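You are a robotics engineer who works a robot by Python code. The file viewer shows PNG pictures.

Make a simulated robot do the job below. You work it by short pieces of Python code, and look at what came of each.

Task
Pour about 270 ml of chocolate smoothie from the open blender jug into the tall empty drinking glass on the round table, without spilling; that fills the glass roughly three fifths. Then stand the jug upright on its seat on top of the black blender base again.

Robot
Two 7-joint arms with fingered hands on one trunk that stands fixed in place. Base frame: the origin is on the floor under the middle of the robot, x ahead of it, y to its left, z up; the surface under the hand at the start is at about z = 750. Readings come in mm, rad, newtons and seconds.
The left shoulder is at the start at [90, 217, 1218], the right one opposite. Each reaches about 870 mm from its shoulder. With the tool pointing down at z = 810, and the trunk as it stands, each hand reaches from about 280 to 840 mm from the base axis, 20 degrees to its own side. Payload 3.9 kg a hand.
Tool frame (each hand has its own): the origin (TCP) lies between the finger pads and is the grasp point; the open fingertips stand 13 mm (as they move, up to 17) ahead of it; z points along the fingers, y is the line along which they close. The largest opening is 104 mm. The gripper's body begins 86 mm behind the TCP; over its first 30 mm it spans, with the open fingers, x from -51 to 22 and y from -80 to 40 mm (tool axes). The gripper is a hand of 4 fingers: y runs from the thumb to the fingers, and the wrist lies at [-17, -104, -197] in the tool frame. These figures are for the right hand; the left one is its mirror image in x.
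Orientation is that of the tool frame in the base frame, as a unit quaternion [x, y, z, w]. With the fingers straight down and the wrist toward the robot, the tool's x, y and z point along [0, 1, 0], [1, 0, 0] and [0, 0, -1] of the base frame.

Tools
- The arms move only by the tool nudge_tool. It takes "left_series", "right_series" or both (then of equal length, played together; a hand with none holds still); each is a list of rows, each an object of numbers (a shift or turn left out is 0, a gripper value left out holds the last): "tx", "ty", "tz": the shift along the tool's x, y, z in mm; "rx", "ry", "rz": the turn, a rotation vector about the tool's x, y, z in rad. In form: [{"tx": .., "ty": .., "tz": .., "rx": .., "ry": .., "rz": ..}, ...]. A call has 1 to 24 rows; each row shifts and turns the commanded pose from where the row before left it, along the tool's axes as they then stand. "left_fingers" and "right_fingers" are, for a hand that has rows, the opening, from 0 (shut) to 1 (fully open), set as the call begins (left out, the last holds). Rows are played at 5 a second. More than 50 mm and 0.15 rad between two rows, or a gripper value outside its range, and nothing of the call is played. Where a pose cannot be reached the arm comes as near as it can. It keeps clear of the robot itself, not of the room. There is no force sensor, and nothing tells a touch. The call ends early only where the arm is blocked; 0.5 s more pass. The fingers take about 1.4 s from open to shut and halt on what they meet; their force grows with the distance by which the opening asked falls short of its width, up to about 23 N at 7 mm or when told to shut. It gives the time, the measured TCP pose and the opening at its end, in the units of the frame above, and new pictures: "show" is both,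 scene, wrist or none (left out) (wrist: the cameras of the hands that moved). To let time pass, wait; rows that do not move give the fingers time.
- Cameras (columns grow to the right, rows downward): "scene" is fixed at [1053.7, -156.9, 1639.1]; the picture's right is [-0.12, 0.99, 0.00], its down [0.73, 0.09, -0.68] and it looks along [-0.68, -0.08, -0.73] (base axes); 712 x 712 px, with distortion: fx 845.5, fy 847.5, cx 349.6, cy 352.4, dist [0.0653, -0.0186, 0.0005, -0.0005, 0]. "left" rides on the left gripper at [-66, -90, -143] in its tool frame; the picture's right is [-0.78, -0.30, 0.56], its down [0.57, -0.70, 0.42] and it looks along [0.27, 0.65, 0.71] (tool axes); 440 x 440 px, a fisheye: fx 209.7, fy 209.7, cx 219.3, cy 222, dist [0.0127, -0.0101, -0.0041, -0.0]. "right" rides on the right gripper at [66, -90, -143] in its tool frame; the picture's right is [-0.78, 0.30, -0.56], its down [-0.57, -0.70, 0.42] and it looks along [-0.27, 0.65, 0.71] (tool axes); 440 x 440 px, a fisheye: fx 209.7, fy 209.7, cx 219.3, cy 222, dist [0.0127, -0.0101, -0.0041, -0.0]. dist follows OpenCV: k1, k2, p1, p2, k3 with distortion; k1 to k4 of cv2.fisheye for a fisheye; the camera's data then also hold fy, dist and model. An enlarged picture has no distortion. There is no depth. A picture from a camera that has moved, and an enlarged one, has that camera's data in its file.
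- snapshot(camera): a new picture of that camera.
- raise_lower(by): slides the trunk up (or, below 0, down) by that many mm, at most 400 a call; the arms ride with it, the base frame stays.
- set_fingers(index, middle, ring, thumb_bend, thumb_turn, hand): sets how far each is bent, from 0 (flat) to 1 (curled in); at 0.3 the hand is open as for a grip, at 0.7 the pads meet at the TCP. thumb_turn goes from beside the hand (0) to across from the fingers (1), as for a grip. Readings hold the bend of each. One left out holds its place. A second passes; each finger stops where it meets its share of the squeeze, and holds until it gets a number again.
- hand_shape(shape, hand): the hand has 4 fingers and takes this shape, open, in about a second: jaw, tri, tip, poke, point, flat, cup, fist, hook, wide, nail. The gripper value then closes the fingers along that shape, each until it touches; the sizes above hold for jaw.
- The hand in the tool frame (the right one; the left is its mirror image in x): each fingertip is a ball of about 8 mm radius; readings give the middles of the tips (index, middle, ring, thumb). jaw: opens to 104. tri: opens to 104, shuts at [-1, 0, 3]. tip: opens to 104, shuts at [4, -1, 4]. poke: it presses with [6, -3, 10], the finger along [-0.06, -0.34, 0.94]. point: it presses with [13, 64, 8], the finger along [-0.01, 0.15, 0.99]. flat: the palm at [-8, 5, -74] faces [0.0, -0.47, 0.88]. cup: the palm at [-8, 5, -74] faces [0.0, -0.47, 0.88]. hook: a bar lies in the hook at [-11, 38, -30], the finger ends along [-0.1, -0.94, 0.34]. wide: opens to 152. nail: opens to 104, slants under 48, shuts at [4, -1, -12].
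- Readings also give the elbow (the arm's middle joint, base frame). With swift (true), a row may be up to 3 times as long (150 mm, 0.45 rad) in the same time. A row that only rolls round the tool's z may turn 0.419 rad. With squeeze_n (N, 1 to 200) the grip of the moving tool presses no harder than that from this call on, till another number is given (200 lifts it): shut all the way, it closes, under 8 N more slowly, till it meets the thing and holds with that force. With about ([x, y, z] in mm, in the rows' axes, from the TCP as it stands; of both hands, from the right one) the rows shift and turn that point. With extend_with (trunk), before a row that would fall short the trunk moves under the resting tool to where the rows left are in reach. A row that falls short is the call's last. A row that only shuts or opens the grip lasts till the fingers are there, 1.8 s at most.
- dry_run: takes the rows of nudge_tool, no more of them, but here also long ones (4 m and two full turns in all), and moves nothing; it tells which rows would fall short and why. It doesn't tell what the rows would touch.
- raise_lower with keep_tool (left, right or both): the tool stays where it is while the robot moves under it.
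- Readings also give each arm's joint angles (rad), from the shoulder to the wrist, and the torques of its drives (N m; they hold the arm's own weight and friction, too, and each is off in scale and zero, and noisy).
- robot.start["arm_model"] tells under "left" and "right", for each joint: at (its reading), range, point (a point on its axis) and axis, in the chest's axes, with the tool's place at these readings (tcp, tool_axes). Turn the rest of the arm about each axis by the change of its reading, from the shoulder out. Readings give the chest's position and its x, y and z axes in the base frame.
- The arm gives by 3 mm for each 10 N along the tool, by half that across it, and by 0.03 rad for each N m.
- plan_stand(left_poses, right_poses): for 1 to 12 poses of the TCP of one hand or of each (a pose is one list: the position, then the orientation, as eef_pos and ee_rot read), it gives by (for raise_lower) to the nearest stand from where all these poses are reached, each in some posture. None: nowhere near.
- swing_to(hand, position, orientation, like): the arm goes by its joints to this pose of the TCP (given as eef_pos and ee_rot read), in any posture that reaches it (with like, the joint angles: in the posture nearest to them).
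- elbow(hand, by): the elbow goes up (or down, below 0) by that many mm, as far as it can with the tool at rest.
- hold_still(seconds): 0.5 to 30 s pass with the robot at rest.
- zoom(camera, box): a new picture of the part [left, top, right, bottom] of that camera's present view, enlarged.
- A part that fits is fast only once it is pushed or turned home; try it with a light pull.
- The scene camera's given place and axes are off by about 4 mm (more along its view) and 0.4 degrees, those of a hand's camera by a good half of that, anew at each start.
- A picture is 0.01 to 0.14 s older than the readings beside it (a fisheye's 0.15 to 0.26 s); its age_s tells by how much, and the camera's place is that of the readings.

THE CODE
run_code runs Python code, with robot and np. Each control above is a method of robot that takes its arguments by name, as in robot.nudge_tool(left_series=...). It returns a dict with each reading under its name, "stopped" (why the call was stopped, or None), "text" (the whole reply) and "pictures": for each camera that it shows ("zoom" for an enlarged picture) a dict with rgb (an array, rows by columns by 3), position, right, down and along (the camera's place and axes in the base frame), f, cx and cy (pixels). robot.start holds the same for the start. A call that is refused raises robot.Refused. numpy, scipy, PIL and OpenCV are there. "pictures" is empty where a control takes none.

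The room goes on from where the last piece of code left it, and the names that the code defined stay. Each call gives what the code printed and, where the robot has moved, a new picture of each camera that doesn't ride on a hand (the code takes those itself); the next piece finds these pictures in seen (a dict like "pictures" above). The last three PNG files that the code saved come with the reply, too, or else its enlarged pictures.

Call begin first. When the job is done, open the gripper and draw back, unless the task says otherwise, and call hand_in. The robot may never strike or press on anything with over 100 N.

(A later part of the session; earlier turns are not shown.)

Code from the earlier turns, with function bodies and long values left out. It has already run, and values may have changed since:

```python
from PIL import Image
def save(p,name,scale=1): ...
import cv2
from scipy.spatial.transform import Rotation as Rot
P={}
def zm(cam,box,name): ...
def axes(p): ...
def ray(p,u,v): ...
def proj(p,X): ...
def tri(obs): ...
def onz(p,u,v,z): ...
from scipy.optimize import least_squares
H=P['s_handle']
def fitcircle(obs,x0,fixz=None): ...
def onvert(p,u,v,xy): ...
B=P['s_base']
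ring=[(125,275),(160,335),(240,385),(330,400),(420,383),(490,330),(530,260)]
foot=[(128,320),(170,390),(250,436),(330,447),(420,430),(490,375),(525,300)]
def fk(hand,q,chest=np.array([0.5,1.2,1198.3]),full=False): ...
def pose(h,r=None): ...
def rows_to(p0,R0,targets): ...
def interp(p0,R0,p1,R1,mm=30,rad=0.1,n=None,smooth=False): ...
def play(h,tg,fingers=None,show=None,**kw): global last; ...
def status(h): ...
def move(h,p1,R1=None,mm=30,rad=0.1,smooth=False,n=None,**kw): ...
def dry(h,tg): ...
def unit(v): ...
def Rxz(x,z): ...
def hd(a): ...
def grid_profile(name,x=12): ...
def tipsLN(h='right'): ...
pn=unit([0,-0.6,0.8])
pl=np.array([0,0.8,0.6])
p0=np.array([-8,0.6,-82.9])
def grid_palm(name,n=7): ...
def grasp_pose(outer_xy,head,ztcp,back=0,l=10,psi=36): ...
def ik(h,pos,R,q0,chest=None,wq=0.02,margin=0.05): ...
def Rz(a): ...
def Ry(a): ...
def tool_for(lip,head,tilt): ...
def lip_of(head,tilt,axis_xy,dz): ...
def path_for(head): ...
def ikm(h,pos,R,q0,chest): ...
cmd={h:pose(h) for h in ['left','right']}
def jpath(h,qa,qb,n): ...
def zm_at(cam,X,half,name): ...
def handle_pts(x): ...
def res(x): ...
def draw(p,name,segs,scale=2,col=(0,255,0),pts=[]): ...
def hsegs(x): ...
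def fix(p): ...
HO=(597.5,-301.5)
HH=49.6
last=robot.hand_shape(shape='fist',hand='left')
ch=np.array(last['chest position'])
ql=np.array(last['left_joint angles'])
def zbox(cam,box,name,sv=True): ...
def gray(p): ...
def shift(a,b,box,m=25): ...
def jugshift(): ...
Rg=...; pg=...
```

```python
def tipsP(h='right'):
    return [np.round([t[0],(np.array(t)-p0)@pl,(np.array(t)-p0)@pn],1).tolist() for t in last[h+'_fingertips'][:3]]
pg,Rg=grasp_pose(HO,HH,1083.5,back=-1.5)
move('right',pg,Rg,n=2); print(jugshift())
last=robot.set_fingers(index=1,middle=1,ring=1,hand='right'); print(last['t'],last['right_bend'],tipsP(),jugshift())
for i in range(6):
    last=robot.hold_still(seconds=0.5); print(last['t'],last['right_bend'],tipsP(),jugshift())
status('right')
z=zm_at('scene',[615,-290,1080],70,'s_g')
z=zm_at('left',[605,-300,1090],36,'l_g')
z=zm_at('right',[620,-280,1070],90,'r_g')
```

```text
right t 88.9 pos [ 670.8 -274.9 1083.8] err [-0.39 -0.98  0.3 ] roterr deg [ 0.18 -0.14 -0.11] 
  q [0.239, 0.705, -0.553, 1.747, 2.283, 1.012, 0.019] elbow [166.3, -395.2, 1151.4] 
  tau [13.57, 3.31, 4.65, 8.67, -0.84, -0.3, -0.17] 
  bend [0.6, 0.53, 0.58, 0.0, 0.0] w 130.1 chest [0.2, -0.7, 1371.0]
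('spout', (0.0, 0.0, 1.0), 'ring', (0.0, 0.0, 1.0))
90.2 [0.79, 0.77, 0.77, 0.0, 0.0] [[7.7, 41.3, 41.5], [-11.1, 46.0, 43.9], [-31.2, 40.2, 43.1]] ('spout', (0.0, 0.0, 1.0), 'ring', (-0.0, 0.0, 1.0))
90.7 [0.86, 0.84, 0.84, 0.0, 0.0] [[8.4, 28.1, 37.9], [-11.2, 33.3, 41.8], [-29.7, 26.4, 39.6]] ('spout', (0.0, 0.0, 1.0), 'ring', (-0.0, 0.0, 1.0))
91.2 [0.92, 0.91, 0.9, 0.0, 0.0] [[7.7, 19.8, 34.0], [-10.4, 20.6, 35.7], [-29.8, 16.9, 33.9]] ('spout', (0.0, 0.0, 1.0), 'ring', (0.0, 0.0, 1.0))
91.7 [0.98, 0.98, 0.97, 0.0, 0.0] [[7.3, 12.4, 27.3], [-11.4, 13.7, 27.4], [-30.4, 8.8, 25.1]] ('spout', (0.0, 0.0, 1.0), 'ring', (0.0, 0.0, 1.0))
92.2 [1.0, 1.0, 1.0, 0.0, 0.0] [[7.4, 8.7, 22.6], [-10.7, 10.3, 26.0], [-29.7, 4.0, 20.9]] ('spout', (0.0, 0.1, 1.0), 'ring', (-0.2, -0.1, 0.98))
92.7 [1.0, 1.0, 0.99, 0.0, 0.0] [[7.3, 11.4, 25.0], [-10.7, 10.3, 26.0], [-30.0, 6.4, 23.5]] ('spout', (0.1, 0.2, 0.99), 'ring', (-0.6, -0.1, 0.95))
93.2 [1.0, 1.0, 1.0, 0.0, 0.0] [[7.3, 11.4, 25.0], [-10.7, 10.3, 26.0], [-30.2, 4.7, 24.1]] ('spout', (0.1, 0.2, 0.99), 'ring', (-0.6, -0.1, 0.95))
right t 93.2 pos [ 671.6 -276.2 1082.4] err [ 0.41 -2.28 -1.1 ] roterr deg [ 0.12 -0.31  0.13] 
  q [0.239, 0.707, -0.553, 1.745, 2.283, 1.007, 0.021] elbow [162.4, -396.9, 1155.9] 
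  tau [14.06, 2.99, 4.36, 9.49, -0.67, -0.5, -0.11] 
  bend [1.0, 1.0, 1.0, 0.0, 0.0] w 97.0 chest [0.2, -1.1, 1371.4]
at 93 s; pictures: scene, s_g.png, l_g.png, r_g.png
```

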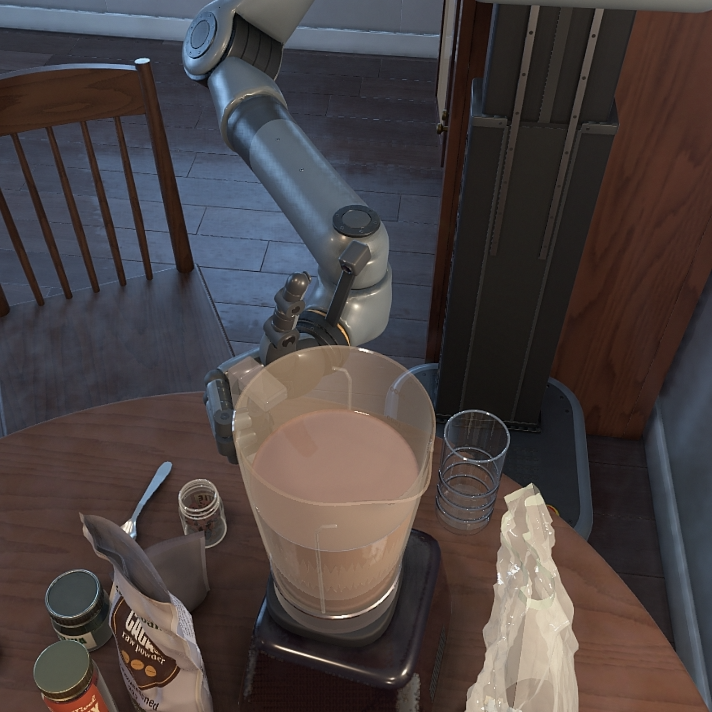

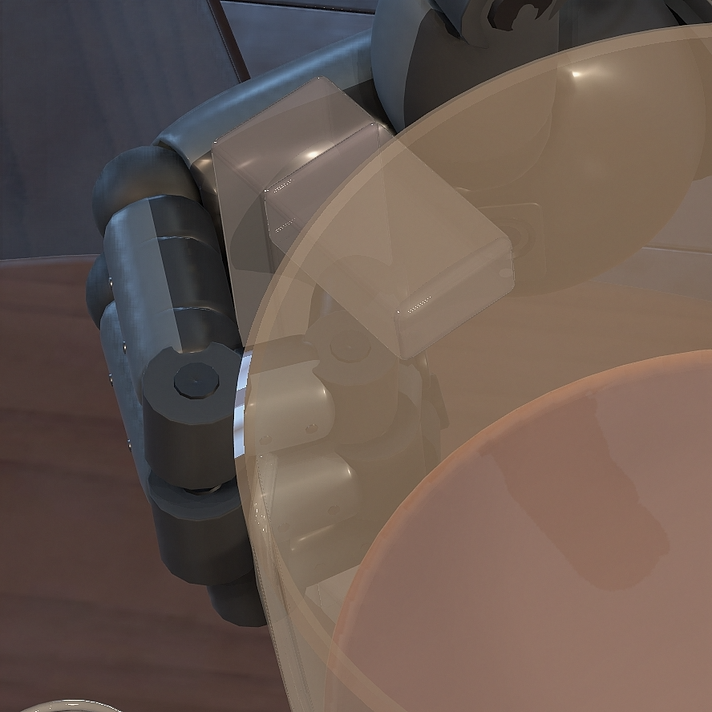

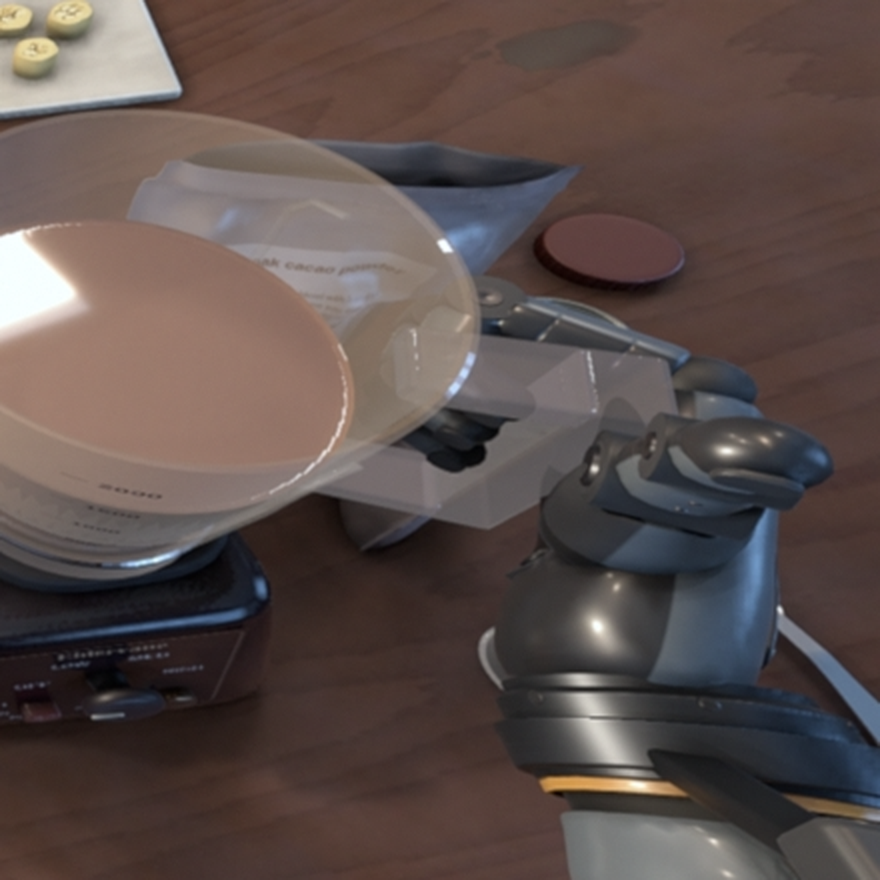

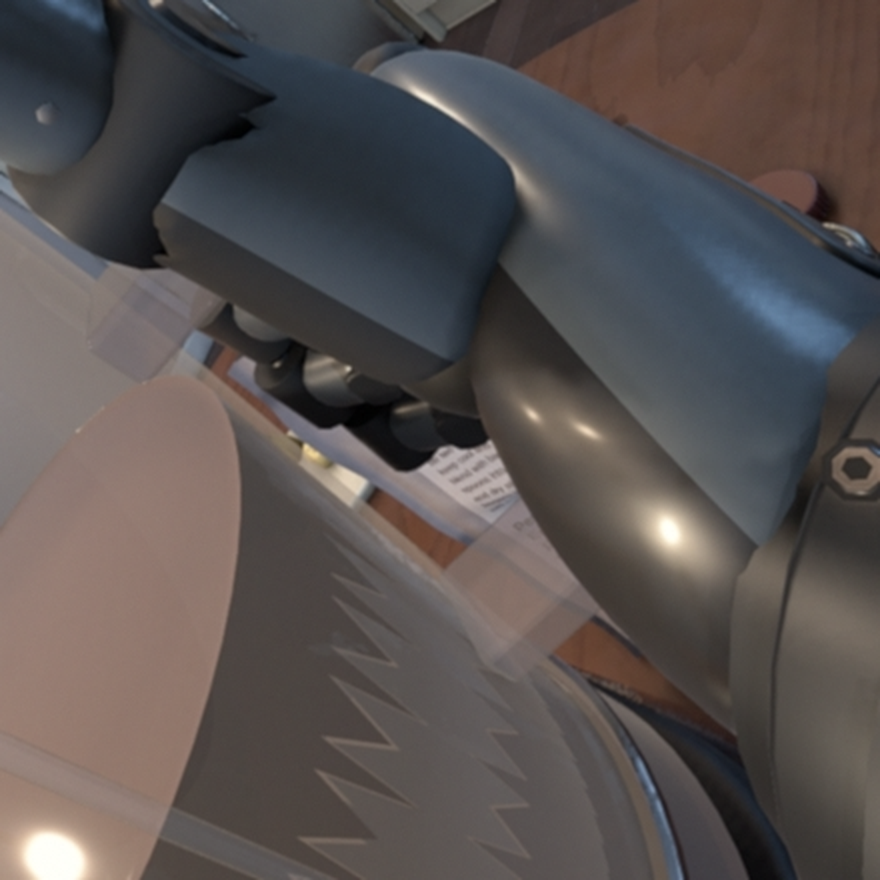

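```python
grasp_cmd=(cmd['right'][0].copy(),cmd['right'][1].copy()); grasp_meas=pose('right'); tau0=np.array(last['right_joint torques'])
P['r_seated']=robot.snapshot(camera='right')['pictures']['right']
zbox('right',[60,200,300,440],'r_seated_z',False)
for dz in [4,8,12]:
    move('right',grasp_cmd[0]+[0,0,dz],n=3); print(dz,tipsP(),jugshift())
save(P['now_all'],'now.png')
z=zm_at('scene',[615,-290,1080],70,'s_g')
z=zbox('right',[60,200,300,440],'r_z')
```

```text
right t 94.3 pos [ 670.4 -275.5 1086.8] err [-0.79 -1.58 -0.7 ] roterr deg [ 0.28 -0.29  0.13] 
  q [0.239, 0.709, -0.55, 1.752, 2.288, 1.009, 0.016] elbow [162.4, -396.9, 1155.9] 
  tau [15.82, 3.18, 5.22, 10.22, -0.81, -0.48, -0.29] 
  bend [1.0, 1.0, 0.99, 0.0, 0.0] w 97.0 chest [-0.0, -1.2, 1371.5]
4 [[7.3, 11.4, 25.0], [-10.7, 10.3, 26.0], [-28.7, 6.5, 23.4]] ('spout', (0.2, 0.4, 0.98), 'ring', (-0.7, -0.2, 0.95))
right t 95.4 pos [ 672.2 -274.9 1091.1] err [ 1.01 -0.98 -0.4 ] roterr deg [ 0.2  -0.3   0.05] 
  q [0.237, 0.712, -0.545, 1.765, 2.297, 1.012, 0.007] elbow [162.5, -396.4, 1155.9] 
  tau [15.42, 3.46, 5.38, 11.01, -0.96, -0.47, -0.26] 
  bend [1.0, 1.0, 0.99, 0.0, 0.0] w 96.6 chest [0.5, -1.2, 1371.4]
8 [[8.5, 10.2, 24.8], [-10.7, 10.3, 26.0], [-29.9, 8.2, 23.2]] ('spout', (0.2, 0.4, 0.98), 'ring', (-0.7, -0.2, 0.95))
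right t 96.5 pos [ 670.6 -273.1 1093.5] err [-0.59  0.82 -2.  ] roterr deg [ 0.48 -0.6  -0.03] 
  q [0.236, 0.712, -0.541, 1.772, 2.293, 1.016, 0.005] elbow [162.5, -396.4, 1155.9] 
  tau [18.44, 4.14, 6.85, 11.97, -1.62, -0.02, -0.09] 
  bend [0.98, 1.0, 1.0, 0.0, 0.0] w 97.9 chest [1.3, -0.4, 1370.0]
12 [[7.9, 13.7, 25.7], [-10.7, 10.3, 26.0], [-30.9, 6.6, 22.7]] ('spout', (2.2, 5.2, 0.99), 'ring', (0.5, -0.1, 0.96))
at 97 s; pictures: scene, now.png, s_g.png, r_z.png
```

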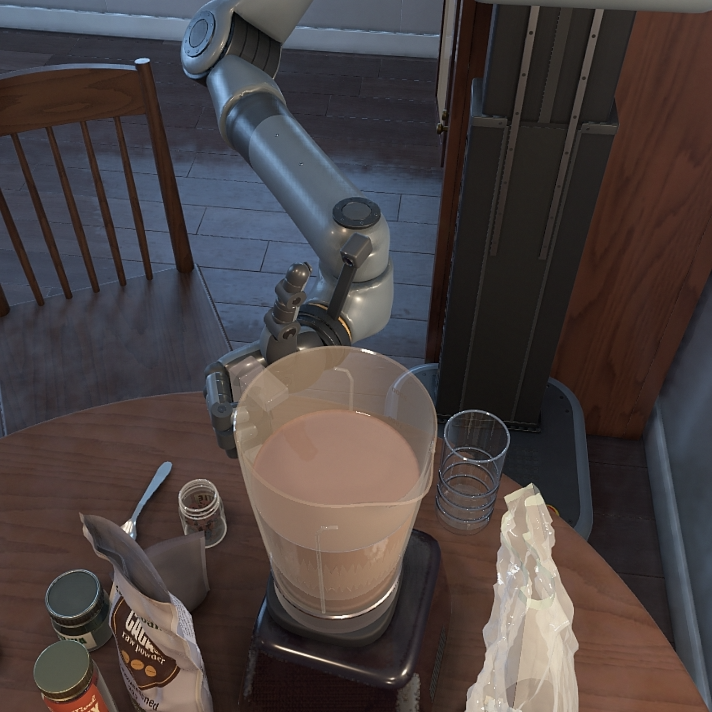

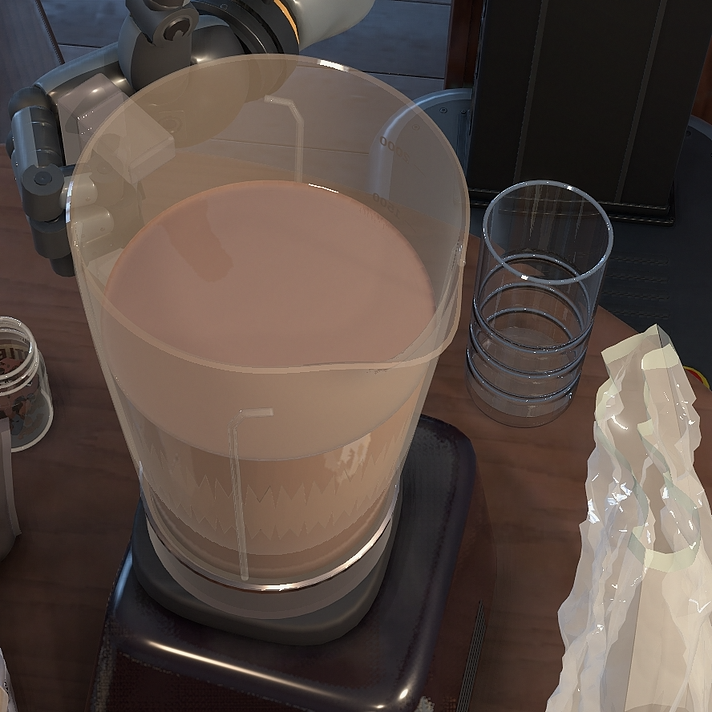

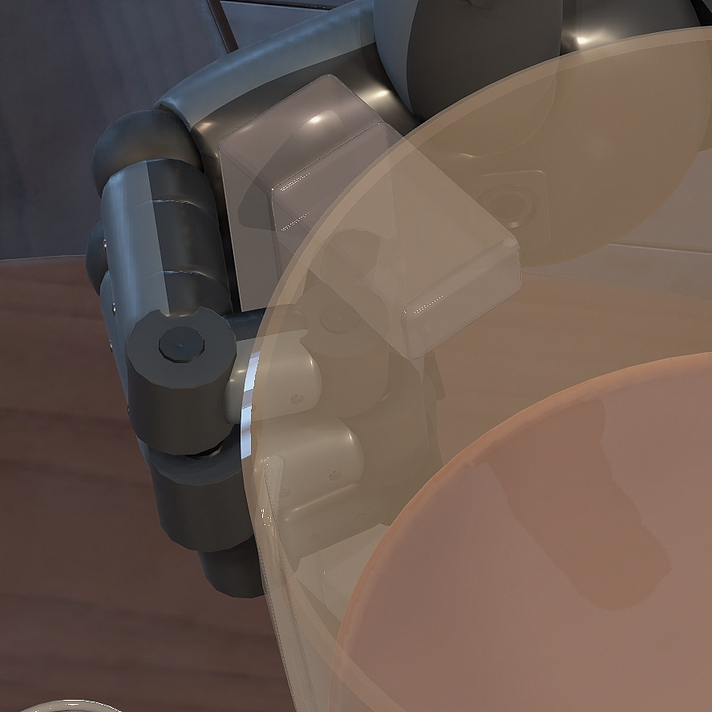

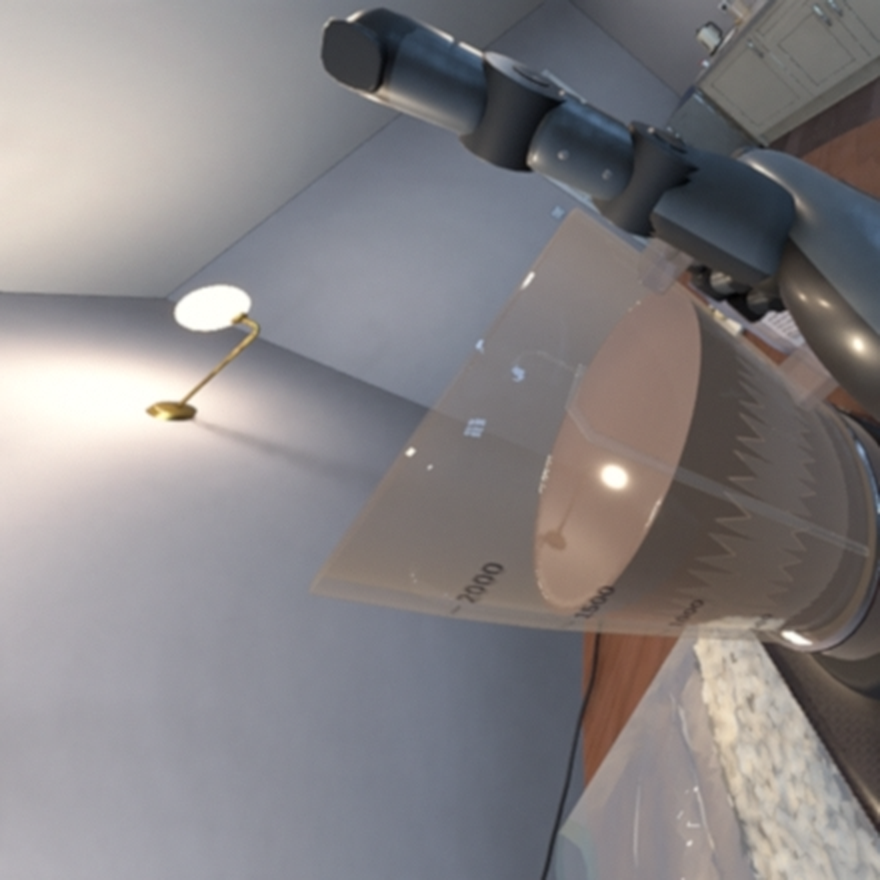

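```python
def rot_about(h,axis,deg,pivot,shift_=(0,0,0)):
    p,R=cmd[h]; Q=Rot.from_rotvec(unit(axis)*np.radians(deg)).as_matrix()
    return np.array(pivot)+Q@(p-np.array(pivot))+np.array(shift_),Q@R
latax=hd(HH+90)
def rshift():
    z=zbox('right',[60,200,300,440],'r_now',False); a=P['r_seated_z']
    return '2000',shift(a,z,(222,275,258,310),m=40),'tip',shift(a,z,(148,280,180,310),m=40)
for i in range(3):
    pp,RR=rot_about('right',latax,-2,[612,-284,1107],[0,0,1.5])
    move('right',pp,RR,n=3); print(i,tipsP(),jugshift(),rshift())
save(P['now_all'],'now.png')
z=zm_at('scene',[615,-290,1080],70,'s_g')
save(P['r_now'],'rn.png',2)
```

```text
right t 97.6 pos [ 673.6 -274.2 1095.4] err [ 2.16 -0.57 -3.21] roterr deg [ 0.12 -0.14  0.05] 
  q [0.236, 0.707, -0.536, 1.768, 2.29, 1.009, 0.028] elbow [166.3, -392.5, 1157.1] 
  tau [19.13, 3.93, 7.0, 13.29, -1.87, -0.29, 0.31] 
  bend [1.0, 1.0, 1.0, 0.0, 0.0] w 96.0 chest [2.7, -1.6, 1371.2]
0 [[7.7, 9.2, 23.7], [-10.7, 10.3, 26.0], [-29.6, 2.8, 24.0]] ('spout', (9.9, 3.4, 0.92), 'ring', (3.5, -1.9, 0.93)) ('2000', (-27.3, 9.8, 0.55), 'tip', (18.0, 18.2, 0.9))
right t 98.7 pos [ 672.5 -274.3 1098.2] err [ 0.89 -0.87 -3.54] roterr deg [ 0.24 -0.37  0.21] 
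  q [0.23, 0.696, -0.529, 1.768, 2.265, 1.005, 0.07] elbow [163.1, -394.3, 1153.4] 
  tau [19.64, 3.93, 7.43, 14.01, -1.8, -0.2, 0.36] 
  bend [1.0, 1.0, 1.0, 0.0, 0.0] w 96.3 chest [2.7, -1.8, 1371.2]
1 [[7.7, 9.8, 25.7], [-10.7, 10.3, 26.0], [-30.3, 3.7, 24.8]] ('spout', (14.9, 5.0, 0.89), 'ring', (2.6, -2.2, 0.93)) ('2000', (24.3, 21.4, 0.57), 'tip', (34.9, 22.1, 0.89))
right t 99.8 pos [ 671.8 -273.  1100. ] err [ 0.09  0.31 -4.87] roterr deg [-0.76  0.02 -0.05] 
  q [0.229, 0.689, -0.529, 1.768, 2.246, 1.007, 0.091] elbow [161.7, -392.2, 1152.5] 
  tau [21.86, 3.99, 8.59, 15.42, -2.03, -0.05, 0.86] 
  bend [1.0, 1.0, 1.0, 0.0, 0.0] w 97.2 chest [2.9, -1.7, 1371.2]
2 [[7.8, 11.7, 24.7], [-10.7, 10.3, 26.0], [-30.3, 3.7, 24.8]] ('spout', (14.0, 10.3, 0.9), 'ring', (3.4, -1.9, 0.92)) ('2000', (-26.7, -28.2, 0.54), 'tip', (-8.8, 40.0, 0.76))
at 100 s; pictures: scene, now.png, s_g.png, rn.png
```

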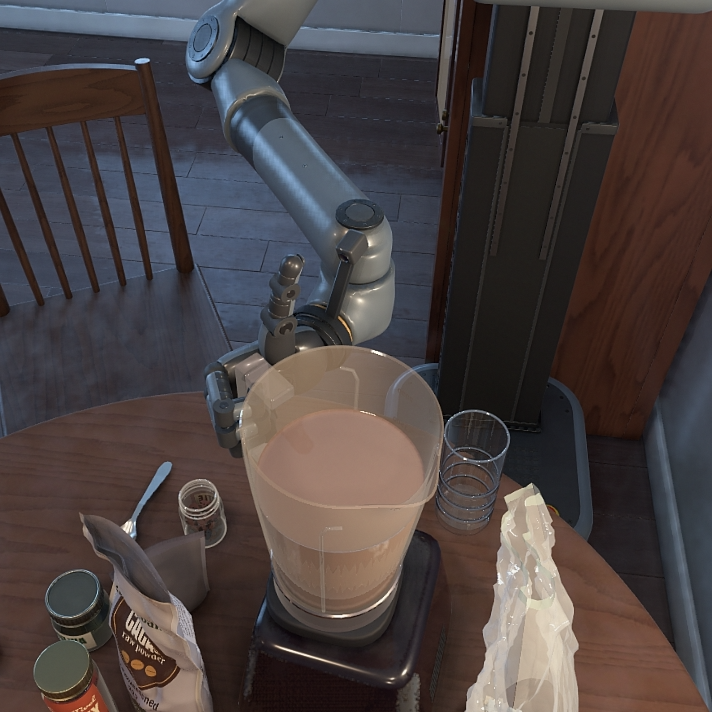

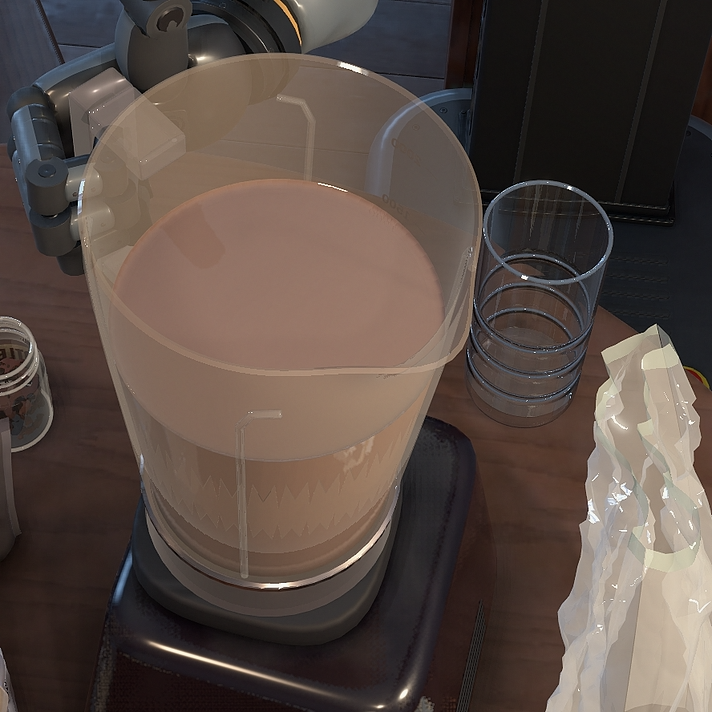

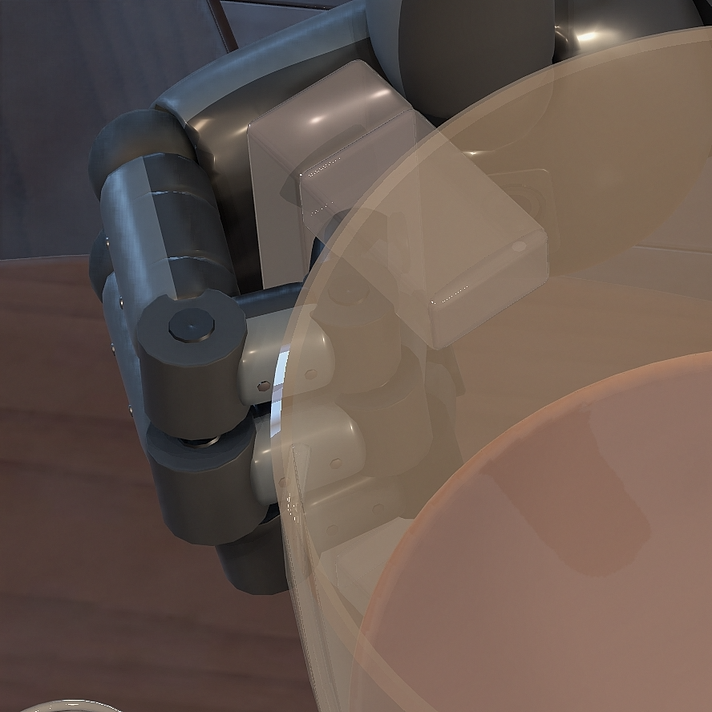

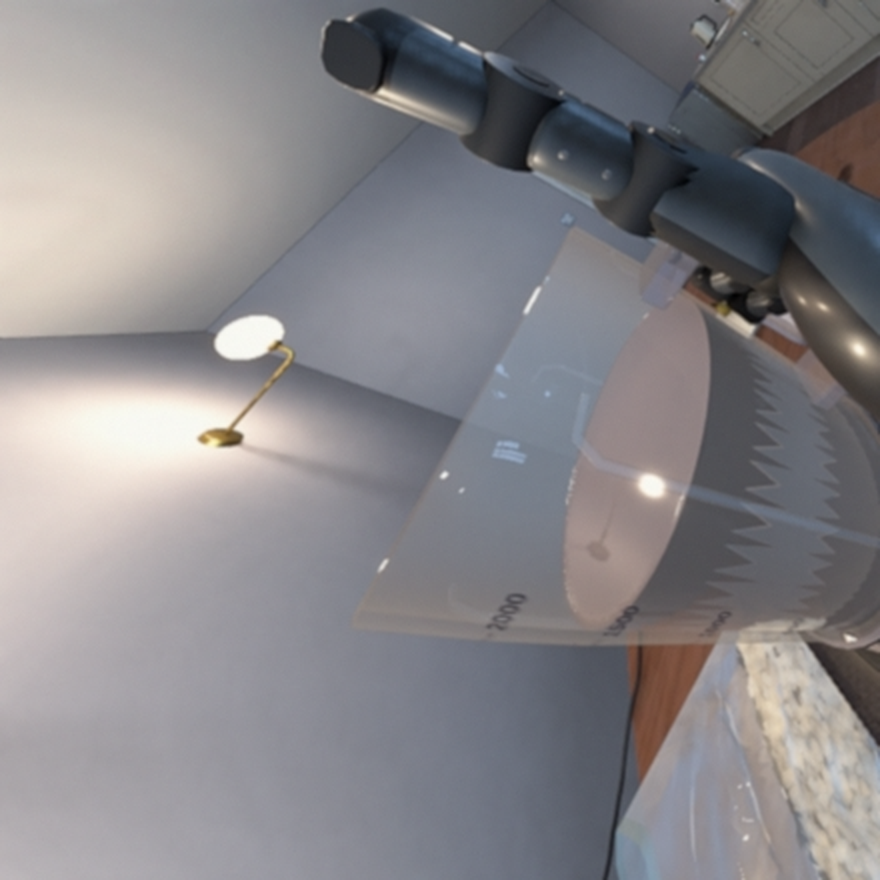

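```python
def thumbP(h):
    t=np.array(last[h+'_fingertips'][3]); 
    if h=='left': t=t*[-1,1,1]
    return np.round([t[0],(t-p0)@pl,(t-p0)@pn],1)
last=robot.hand_shape(shape='jaw',hand='left')
ims=[]
for turn,bends in [(0.0,[0.4,0.6,0.8,1.0]),(0.25,[1.0,0.8,0.6,0.4]),(0.5,[0.4,0.6,0.8,1.0])]:
    for b in bends:
        last=robot.set_fingers(thumb_bend=b,thumb_turn=turn,hand='left'); last=robot.hold_still(seconds=2)
        print(turn,b,last['left_bend'][3:],thumbP('left'))
        ims.append(robot.snapshot(camera='left')['pictures']['left']['rgb'][90:370,0:280])
Image.fromarray(np.vstack([np.hstack(ims[i*4:i*4+4]) for i in range(3)])).save('thumbs.png')
status('right'); print(tipsP(),jugshift())
```

```text
0.0 0.4 [0.4, 0.0] [104.6 -10.4  19.6]
0.0 0.6 [0.54, 0.0] [96.6 13.5 13.3]
0.0 0.8 [0.8, 0.0] [76.6 38.4  4.9]
0.0 1.0 [1.0, 0.0] [40.4 51.2 -1.6]
0.25 1.0 [1.0, 0.25] [37.7 52.7  7.5]
0.25 0.8 [0.82, 0.26] [69.6 43.6 29.7]
0.25 0.6 [0.55, 0.25] [84.6 19.  42.9]
0.25 0.4 [0.4, 0.25] [94.  -4.4 52.3]
0.5 0.4 [0.43, 0.49] [68.3  2.6 80. ]
0.5 0.6 [0.55, 0.51] [62.1 24.1 67.9]
0.5 0.8 [0.8, 0.52] [52.7 48.2 46.1]
0.5 1.0 [1.0, 0.52] [30.7 54.9 15.5]
right t 138.2 pos [ 673.2 -273.5 1100.9] err [ 1.49 -0.19 -3.97] roterr deg [-0.33 -0.18  0.05] 
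  q [0.229, 0.688, -0.527, 1.766, 2.246, 1.007, 0.096] elbow [161.4, -386.4, 1150.3] 
  tau [20.58, 4.09, 7.94, 15.18, -2.02, -0.13, 0.61] 
  bend [1.0, 1.0, 1.0, 0.0, 0.0] w 96.5 chest [2.9, -1.7, 1371.2]
[[8.3, 11.1, 24.9], [-10.7, 10.3, 26.0], [-30.3, 3.7, 24.8]] ('spout', (18.7, 7.7, 0.88), 'ring', (4.0, -1.1, 0.92))
at 138 s; pictures: scene, thumbs.png
```

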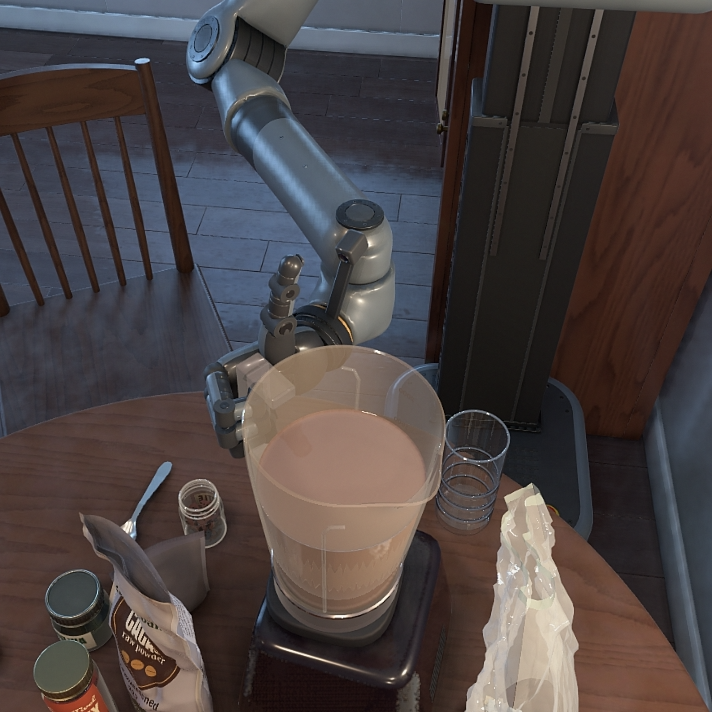

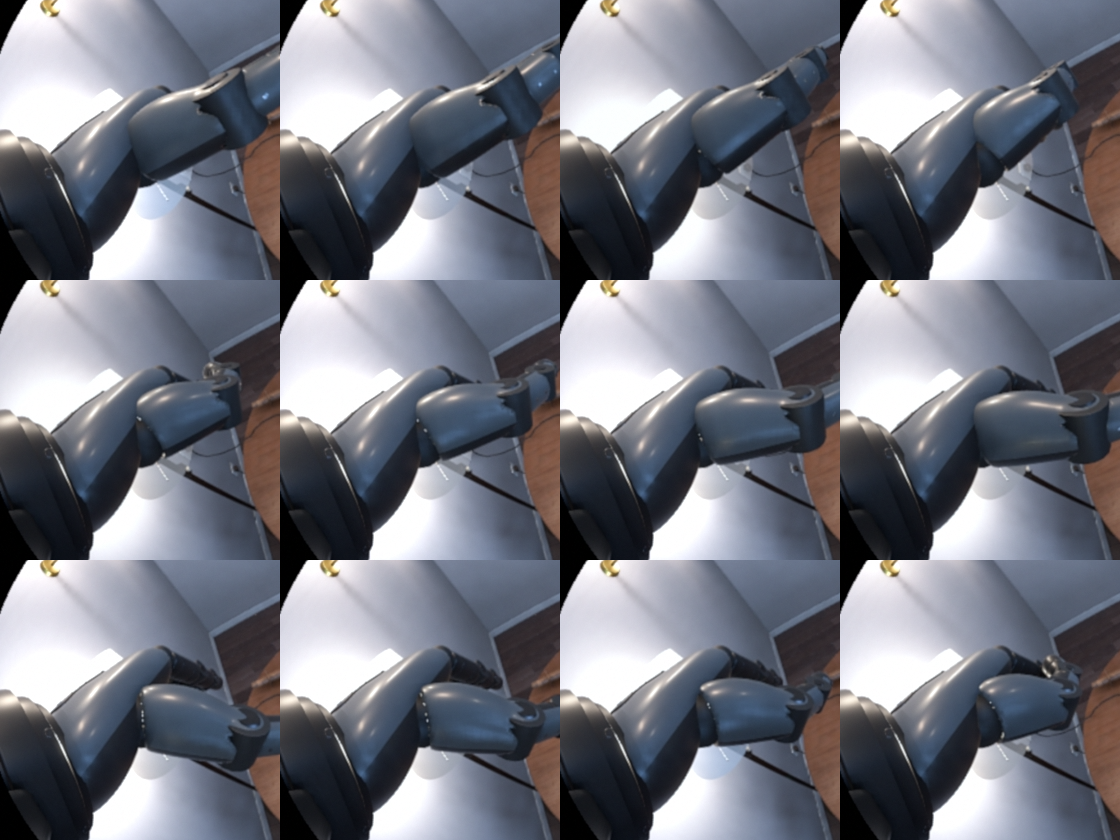

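```python
last=robot.hand_shape(shape='fist',hand='left')
last=robot.set_fingers(thumb_bend=0.92,thumb_turn=0.0,hand='right'); last=robot.hold_still(seconds=3)
print(last['right_bend'],thumbP('right'),tipsP(),jugshift())
for turn in [0.25,0.45]:
    last=robot.set_fingers(thumb_turn=turn,hand='right'); last=robot.hold_still(seconds=1.5)
    print(turn,last['right_bend'],thumbP('right'),tipsP(),jugshift())
status('right')
z=zm_at('scene',[615,-290,1100],70,'s_g')
z=zm_at('left',[605,-300,1090],36,'l_g')
z=zm_at('right',[620,-280,1090],100,'r_g')
```

```text
[0.99, 1.0, 1.0, 0.83, 0.0] [71.4 41.1  3. ] [[7.4, 12.1, 25.8], [-10.7, 10.3, 26.0], [-30.3, 3.7, 24.8]] ('spout', (5.9, 25.0, 0.86), 'ring', (5.5, 0.0, 0.93))
0.25 [0.99, 1.0, 1.0, 0.82, 0.07] [69.9 43.3 10.5] [[7.8, 12.1, 26.9], [-10.7, 10.3, 26.0], [-30.3, 3.7, 24.8]] ('spout', (6.5, 25.0, 0.85), 'ring', (5.7, 0.1, 0.93))
0.45 [0.99, 1.0, 1.0, 0.82, 0.21] [65.8 44.9 22.1] [[8.2, 12.0, 25.9], [-10.7, 10.3, 26.0], [-30.3, 3.7, 24.8]] ('spout', (6.2, 25.0, 0.85), 'ring', (3.9, 0.8, 0.92))
right t 148.9 pos [ 673.4 -273.5 1102.2] err [ 1.69 -0.19 -2.67] roterr deg [-0.2  -0.48 -0.2 ] 
  q [0.23, 0.684, -0.529, 1.765, 2.239, 1.009, 0.101] elbow [163.3, -392.0, 1148.1] 
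  tau [19.58, 4.26, 7.06, 14.57, -1.83, -0.28, 0.41] 
  bend [0.99, 1.0, 1.0, 0.82, 0.21] w 52.0 chest [2.8, -1.7, 1371.2]
at 149 s; pictures: scene, s_g.png, l_g.png, r_g.png
```

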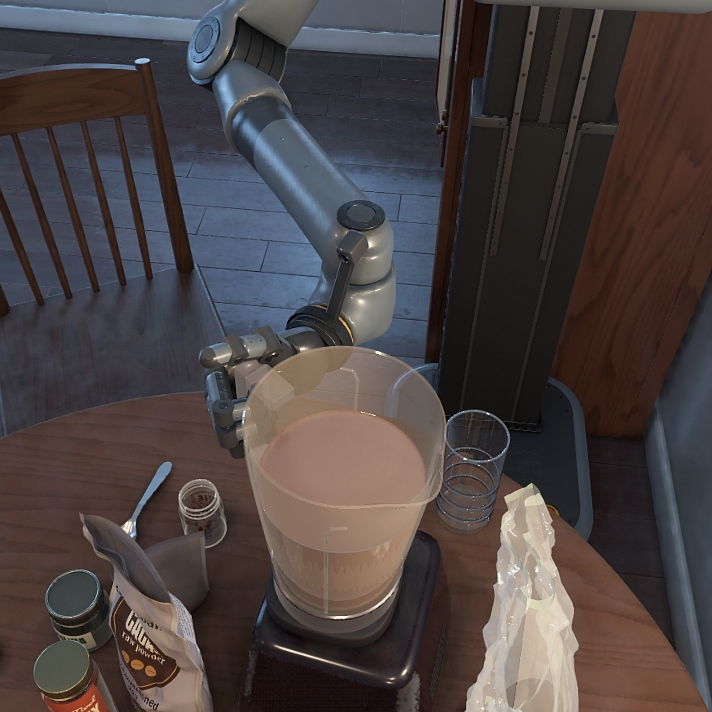

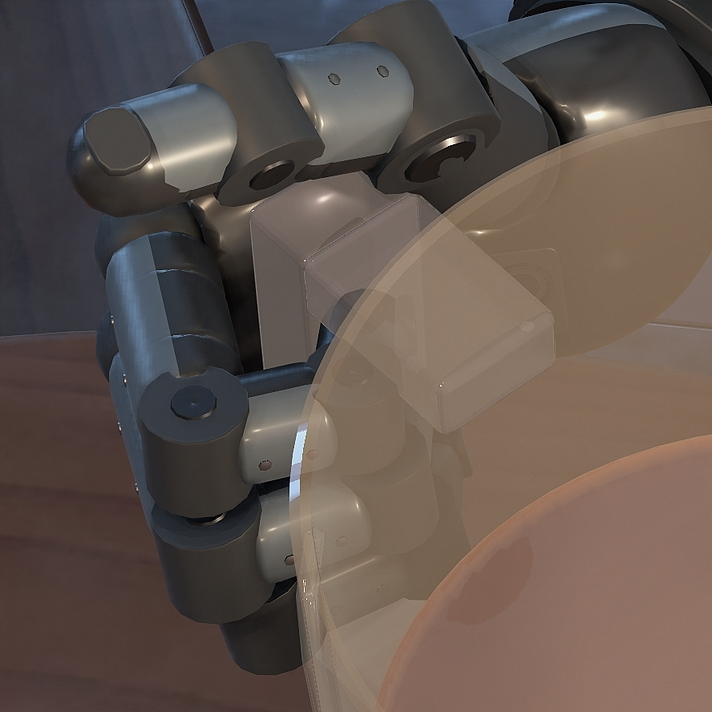

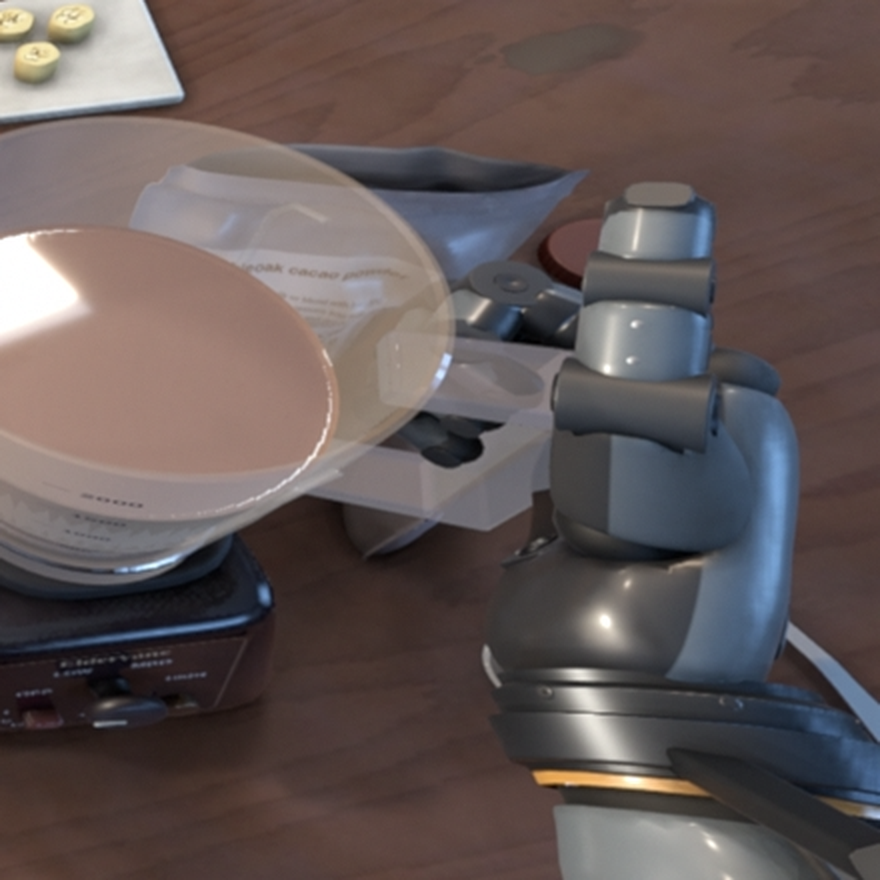

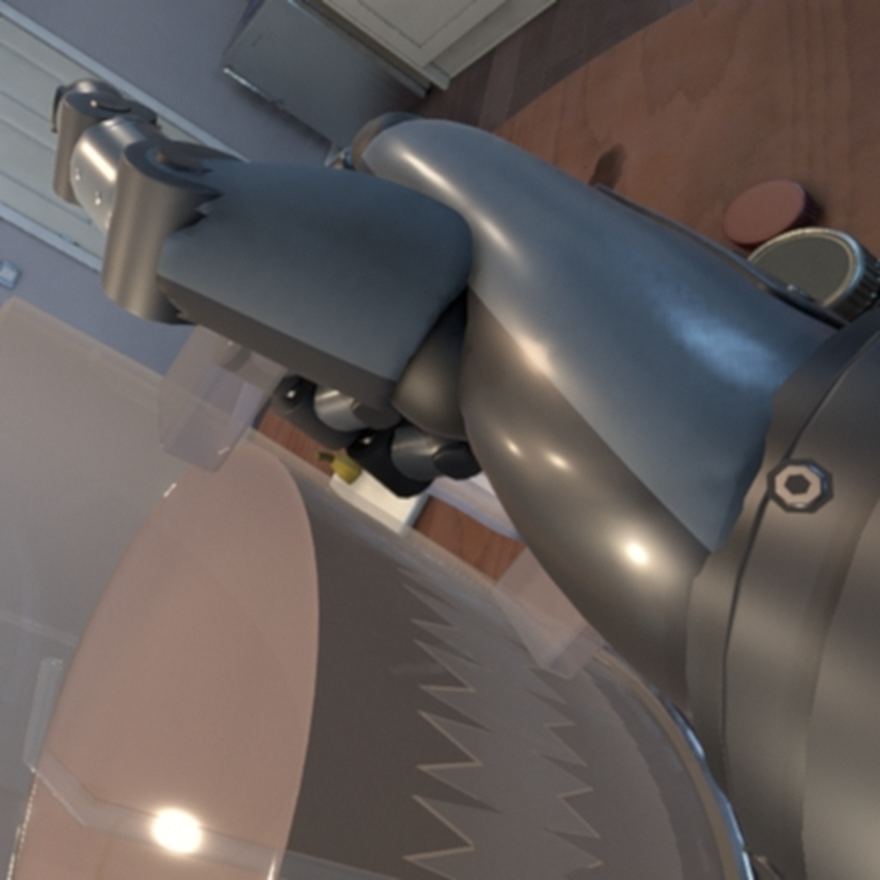

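```python
ZR=fix(P['ref_all'])
rimpts=[(63,205),(80,150),(130,93),(200,62),(275,54),(350,70),(420,110),(460,175),(75,260),(130,325),(200,358)]
# axis from handle (hand camera) : solve rim height from left ref too
LRf=P['ref_l']
lrim=[(609/2,300/2),(560/2,195/2),(450/2,125/2),(300/2,100/2),(170/2,122/2),(580/2,375/2),(480/2,428/2),(350/2,440/2),(200/2,405/2)]
print(fitcircle([(ZR,rimpts),(LRf,lrim)],[672,-212,1155,73]))
print(fitcircle([(ZR,rimpts)],[672,-212,1155,73],1154))
print(fitcircle([(fix(B),ring)],[672,-212,955,60],955),fitcircle([(fix(B),foot)],[672,-212,927,60],927))
print('handle scene',[onz(fix(H),u,v,1117.5) for u,v in [(234,147),(117,222),(440,322),(320,402)]])
sp=[(280,369),(320,366),(360,364),(400,361),(430,354),(445,344),(454,328),(458,300),(461,265),(465,225)]
for u,v in sp:
    X=onz(ZR,u,v,1154)-np.array([673.2,-212,0]); print(np.degrees(np.arctan2(X[1],X[0])).round(1),np.hypot(X[0],X[1]).round(1))
for i in range(2):
    pp,RR=rot_about('right',latax,-2,[614,-281,1112],[0,0,1.0])
    move('right',pp,RR,n=3); print(i,tipsP(),jugshift())
save(P['now_all'],'now.png')
```

```text
(array([ 673.38, -212.04, 1154.09,   73.23]), array([-0.3, -0.9, -0.5, -1.1, -1.2, -1.5,  0.4,  1. , -1. , -1.1, -0.4,  0.2,  1.4,  3.2,  1.1, -1.3,  0.7,  0.2,  0.4,  1. ]))
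(array([ 673.61, -211.38, 1154.  ,   72.85]), array([ 0.7,  0.2,  0.7, -0.1, -0.5, -1.1,  0.5,  0.8, -0.2, -0.6, -0.2,  0. ]))
(array([ 673.15, -211.87,  955.  ,   59.  ]), array([-0.2,  0.5, -0.3, -0.4,  0.6, -0. , -0.1,  0. ])) (array([ 673.78, -212.28,  927.  ,   58.77]), array([-0. ,  0.5, -0.4, -0.7,  0.6,  0.4, -0.4,  0. ]))
handle scene [array([ 589.04, -295.4 , 1117.5 ]), array([ 606.23, -309.74, 1117.5 ]), array([ 619.74, -258.2 , 1117.5 ]), array([ 636.9 , -272.85, 1117.5 ])]
12.4 74.8
22.6 76.1
32.2 80.1
40.8 85.7
47.3 89.7
51.5 90.3
56.1 88.4
63.2 83.0
73.3 77.6
86.7 74.9
right t 150.0 pos [ 672.5 -274.3 1102.1] err [ 0.65 -1.16 -5.29] roterr deg [-0.65 -0.13  0.12] 
  q [0.225, 0.681, -0.525, 1.761, 2.224, 1.0, 0.133] elbow [160.4, -391.2, 1149.4] 
  tau [21.4, 3.96, 7.72, 16.66, -2.17, -0.41, 1.21] 
  bend [0.99, 1.0, 1.0, 0.82, 0.21] w 52.2 chest [2.0, -1.4, 1371.2]
0 [[8.2, 12.0, 25.9], [-10.7, 10.3, 26.0], [-30.3, 3.7, 24.8]] ('spout', (6.0, 25.0, 0.86), 'ring', (4.5, 0.9, 0.93))
right t 150.8 pos [ 673.2 -273.2 1103.1] err [ 1.26 -0.16 -6.81] roterr deg [-1.35  0.36  0.19] 
  q [0.223, 0.672, -0.522, 1.761, 2.206, 0.998, 0.155] elbow [160.8, -387.0, 1146.5] 
  tau [24.3, 4.02, 9.51, 19.56, -2.38, -0.14, 1.96] 
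  bend [0.99, 1.0, 1.0, 0.82, 0.22] w 52.3 chest [3.1, -0.6, 1371.6]
1 [[7.7, 12.4, 27.9], [-10.7, 10.3, 26.0], [-30.3, 3.7, 24.8]] ('spout', (10.6, 25.0, 0.85), 'ring', (9.1, 1.9, 0.94))
at 151 s; pictures: scene, now.png
```

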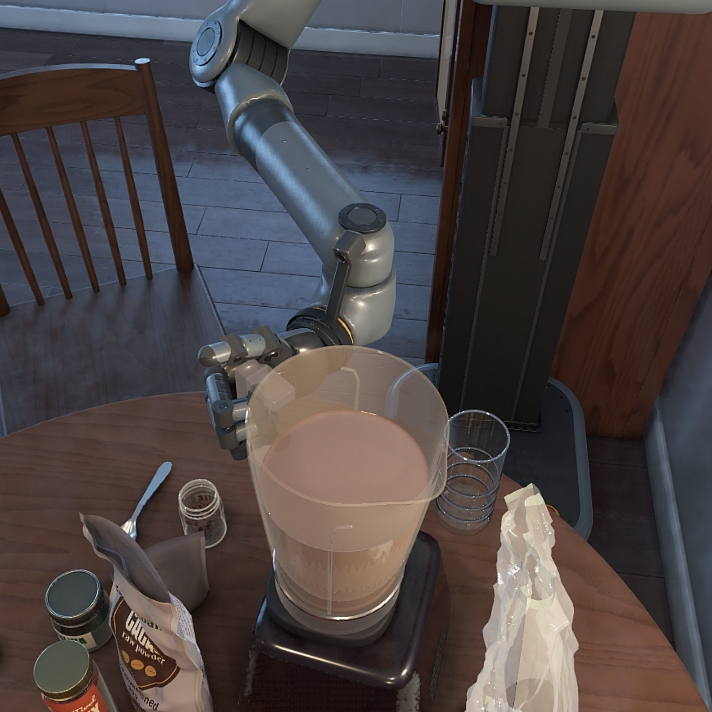

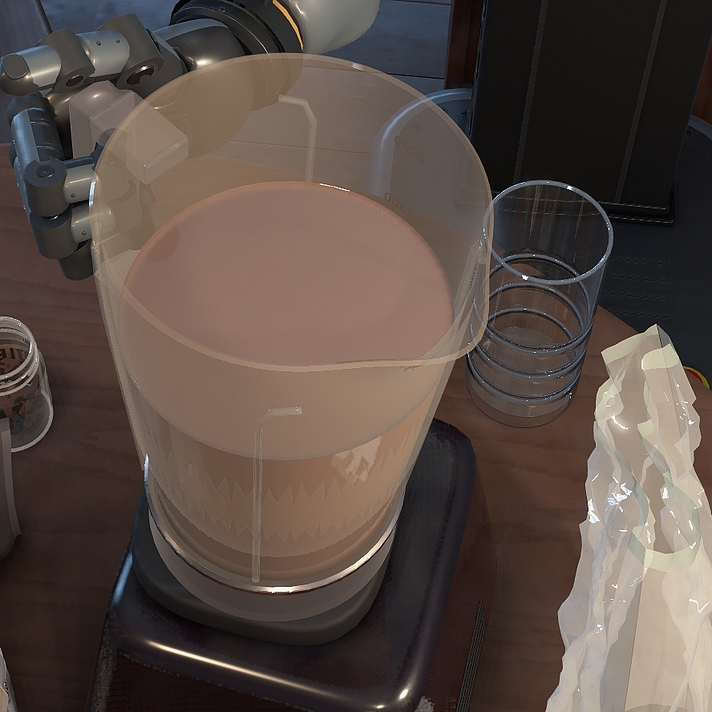

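```python
JC=np.array([673.4,-211.8,0]); JH=50.2
ZRIM=1154.;ZRING=955.;ZFOOT=927.
def rimr(phi):
    a=np.abs((phi+180)%360-180)
    return np.interp(a,[0,3,6,10,13,19,24,28,38,50,180],[90.3,89.8,88.3,85.5,83.2,79.8,77.4,76.1,74.6,73.4,73.0])
ph_=np.arange(0,361,3.)
def circ(r,z,ph=ph_): return np.stack([r*np.cos(np.radians(ph)),r*np.sin(np.radians(ph)),np.full(len(ph),z)],1)
CUR={'rim':circ(rimr(ph_),ZRIM),'ring':circ(59,ZRING),'foot':circ(58.7,ZFOOT)}
HP=handle_pts([-118.0,0,0,1117.5,1005.5,22,14.5,48,58.5,10.5])
HSEG=hsegs([-118.0,0,0,1117.5,1005.5,22,14.5,48,58.5,10.5])
PIV=np.array([0,0,ZFOOT])
def T_of(x):   # x: foot centre xyz, heading, pitch(forward), roll
    R=Rz(x[3])@Ry(x[4])@Rot.from_euler('x',x[5],degrees=True).as_matrix(); return np.array(x[:3])-R@PIV,R
def x_of(t,R):
    return np.r_[t+R@PIV,Rot.from_matrix(R).as_euler('ZYX',degrees=True)]
def tf(T,X): return np.asarray(X)@T[1].T+T[0]
def curve_d(uv,pt):
    a=uv[:-1];b=uv[1:];ab=b-a;s=np.clip(((pt-a)*ab).sum(1)/np.maximum((ab*ab).sum(1),1e-9),0,1);d=pt-(a+ab*s[:,None]);i=np.argmin((d*d).sum(1))
    return (ab[i,0]*d[i,1]-ab[i,1]*d[i,0])/max(np.linalg.norm(ab[i]),1e-9)
def fitjug(obs,x0,prior=0.02):
    def res(x):
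        T=T_of(x); out=[]
        for p,k,pts in obs:
            if k in CUR:
                uv=proj(p,tf(T,CUR[k])); out+=[curve_d(uv,np.array(q,float)) for q in pts]
            else: out+=list(proj(p,tf(T,HP[k]))[0]-np.array(pts))
        return np.r_[out,prior*(x-x0)]
    s=least_squares(res,np.array(x0,float),loss='soft_l1'); print('jug',s.x,'rms',np.sqrt(np.mean(s.fun**2)).round(2)); return s.x
def drawjug(p,x,name,scale=None,extra=[],pts=[]):
    T=T_of(x); scale=scale or (2 if p['rgb'].shape[0]<500 else 1)
    draw(p,name,[tf(T,c) for c in CUR.values()]+[tf(T,s) for s in HSEG]+extra,scale,pts=pts)
XS=np.array([JC[0],JC[1],ZFOOT,JH,0,0])
def edgefit(pics,x0,wins=(10,6,3,2)):
    x=np.array(x0,float)
    G=[]
    for p,_ in pics:
        g=cv2.GaussianBlur(p['rgb'].astype(np.float32),(0,0),1.0); G.append(g)
    for w in wins:
        T=T_of(x); ob=[]
        for (p,keys),g in zip(pics,G):
            for k in keys:
                C=CUR[k]; 
                uv=proj(p,tf(T,C)); tn=np.gradient(uv,axis=0); tn/=np.linalg.norm(tn,axis=1)[:,None]+1e-9; nn=np.stack([-tn[:,1],tn[:,0]],1)
                cen=proj(p,tf(T,[0,0,C[0,2]]))[0]; nn*=np.sign(((uv-cen)*nn).sum(1))[:,None]
                rad=C*[1,1,0]@T[1].T; vis=np.ones(len(C),bool) if k=='rim' else ((np.array(p['position'])-tf(T,C))*rad).sum(1)>0.15*59*np.linalg.norm(np.array(p['position'])-tf(T,C),axis=1)
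                ss=np.arange(-w-1,w+1.01,0.5)
                for i in np.where(vis)[0]:
                    q=uv[i]+ss[:,None]*nn[i]
                    if q.min()<1 or q.max()>g.shape[0]-2: continue
                    v=cv2.remap(g,q[:,0].astype(np.float32)[None],q[:,1].astype(np.float32)[None],cv2.INTER_LINEAR)[0]
                    d=np.linalg.norm(v[4:]-v[:-4],axis=1)
                    if k=='rim': d=(v[:-4]-v[4:])@np.array([1,0.3,-0.3])
                    j=np.argmax(d)
                    if d[j]>4: ob.append((p,C[i],nn[i],q[j+2]))
        grp={}
        for p,X,n,q in ob: grp.setdefault(id(p),[p,[],[],[]]); e=grp[id(p)]; e[1].append(X); e[2].append(n); e[3].append(q)
        def res(y):
            T=T_of(y); return np.concatenate([((proj(e[0],tf(T,np.array(e[1])))-np.array(e[3]))*np.array(e[2])).sum(1) for e in grp.values()]+[0.05*(y-x)])
        s=least_squares(res,x,loss='cauchy',f_scale=max(1,w/4)); x=s.x
    print('jug',x,'med',np.median(np.abs(s.fun)).round(2),len(s.fun)); return x
xs=edgefit([(ZR,['rim','ring']),(LRf,['rim'])],XS,wins=(4,3,2))
ZN=fix(P['now_all']); LN=zm_at('left',[660,-225,1050],45,'l_n')
x1=fitjug([(ZN,'rim',[(90,205),(107,148),(160,88),(230,60),(300,54),(380,72),(450,115),(487,180),(103,262),(155,325),(230,360),(300,367),(430,364),(465,354),(480,338),(487,300)]),(ZN,'ring',[(150,505),(190,563),(280,591),(360,567),(395,525)]),(ZN,'B',(69,101)),(ZN,'Aj',(187,138)),(ZN,'Bj',(144,169))],XS)
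x1=edgefit([(ZN,['rim','ring']),(LN,['rim'])],x1,wins=(5,3,2))
drawjug(ZN,x1,'o1'); drawjug(LN,x1,'o2')
```

```text
jug [ 672.51 -212.19  927.35   49.55    0.3     0.26] med 1.03 290
jug [ 672.97 -209.08  926.27   51.03    1.21   -1.32] rms 1.27
jug [ 674.28 -209.76  930.41   48.88    1.85   -1.22] med 0.53 267
at 151 s; pictures: l_n.png, o1.png, o2.png
```

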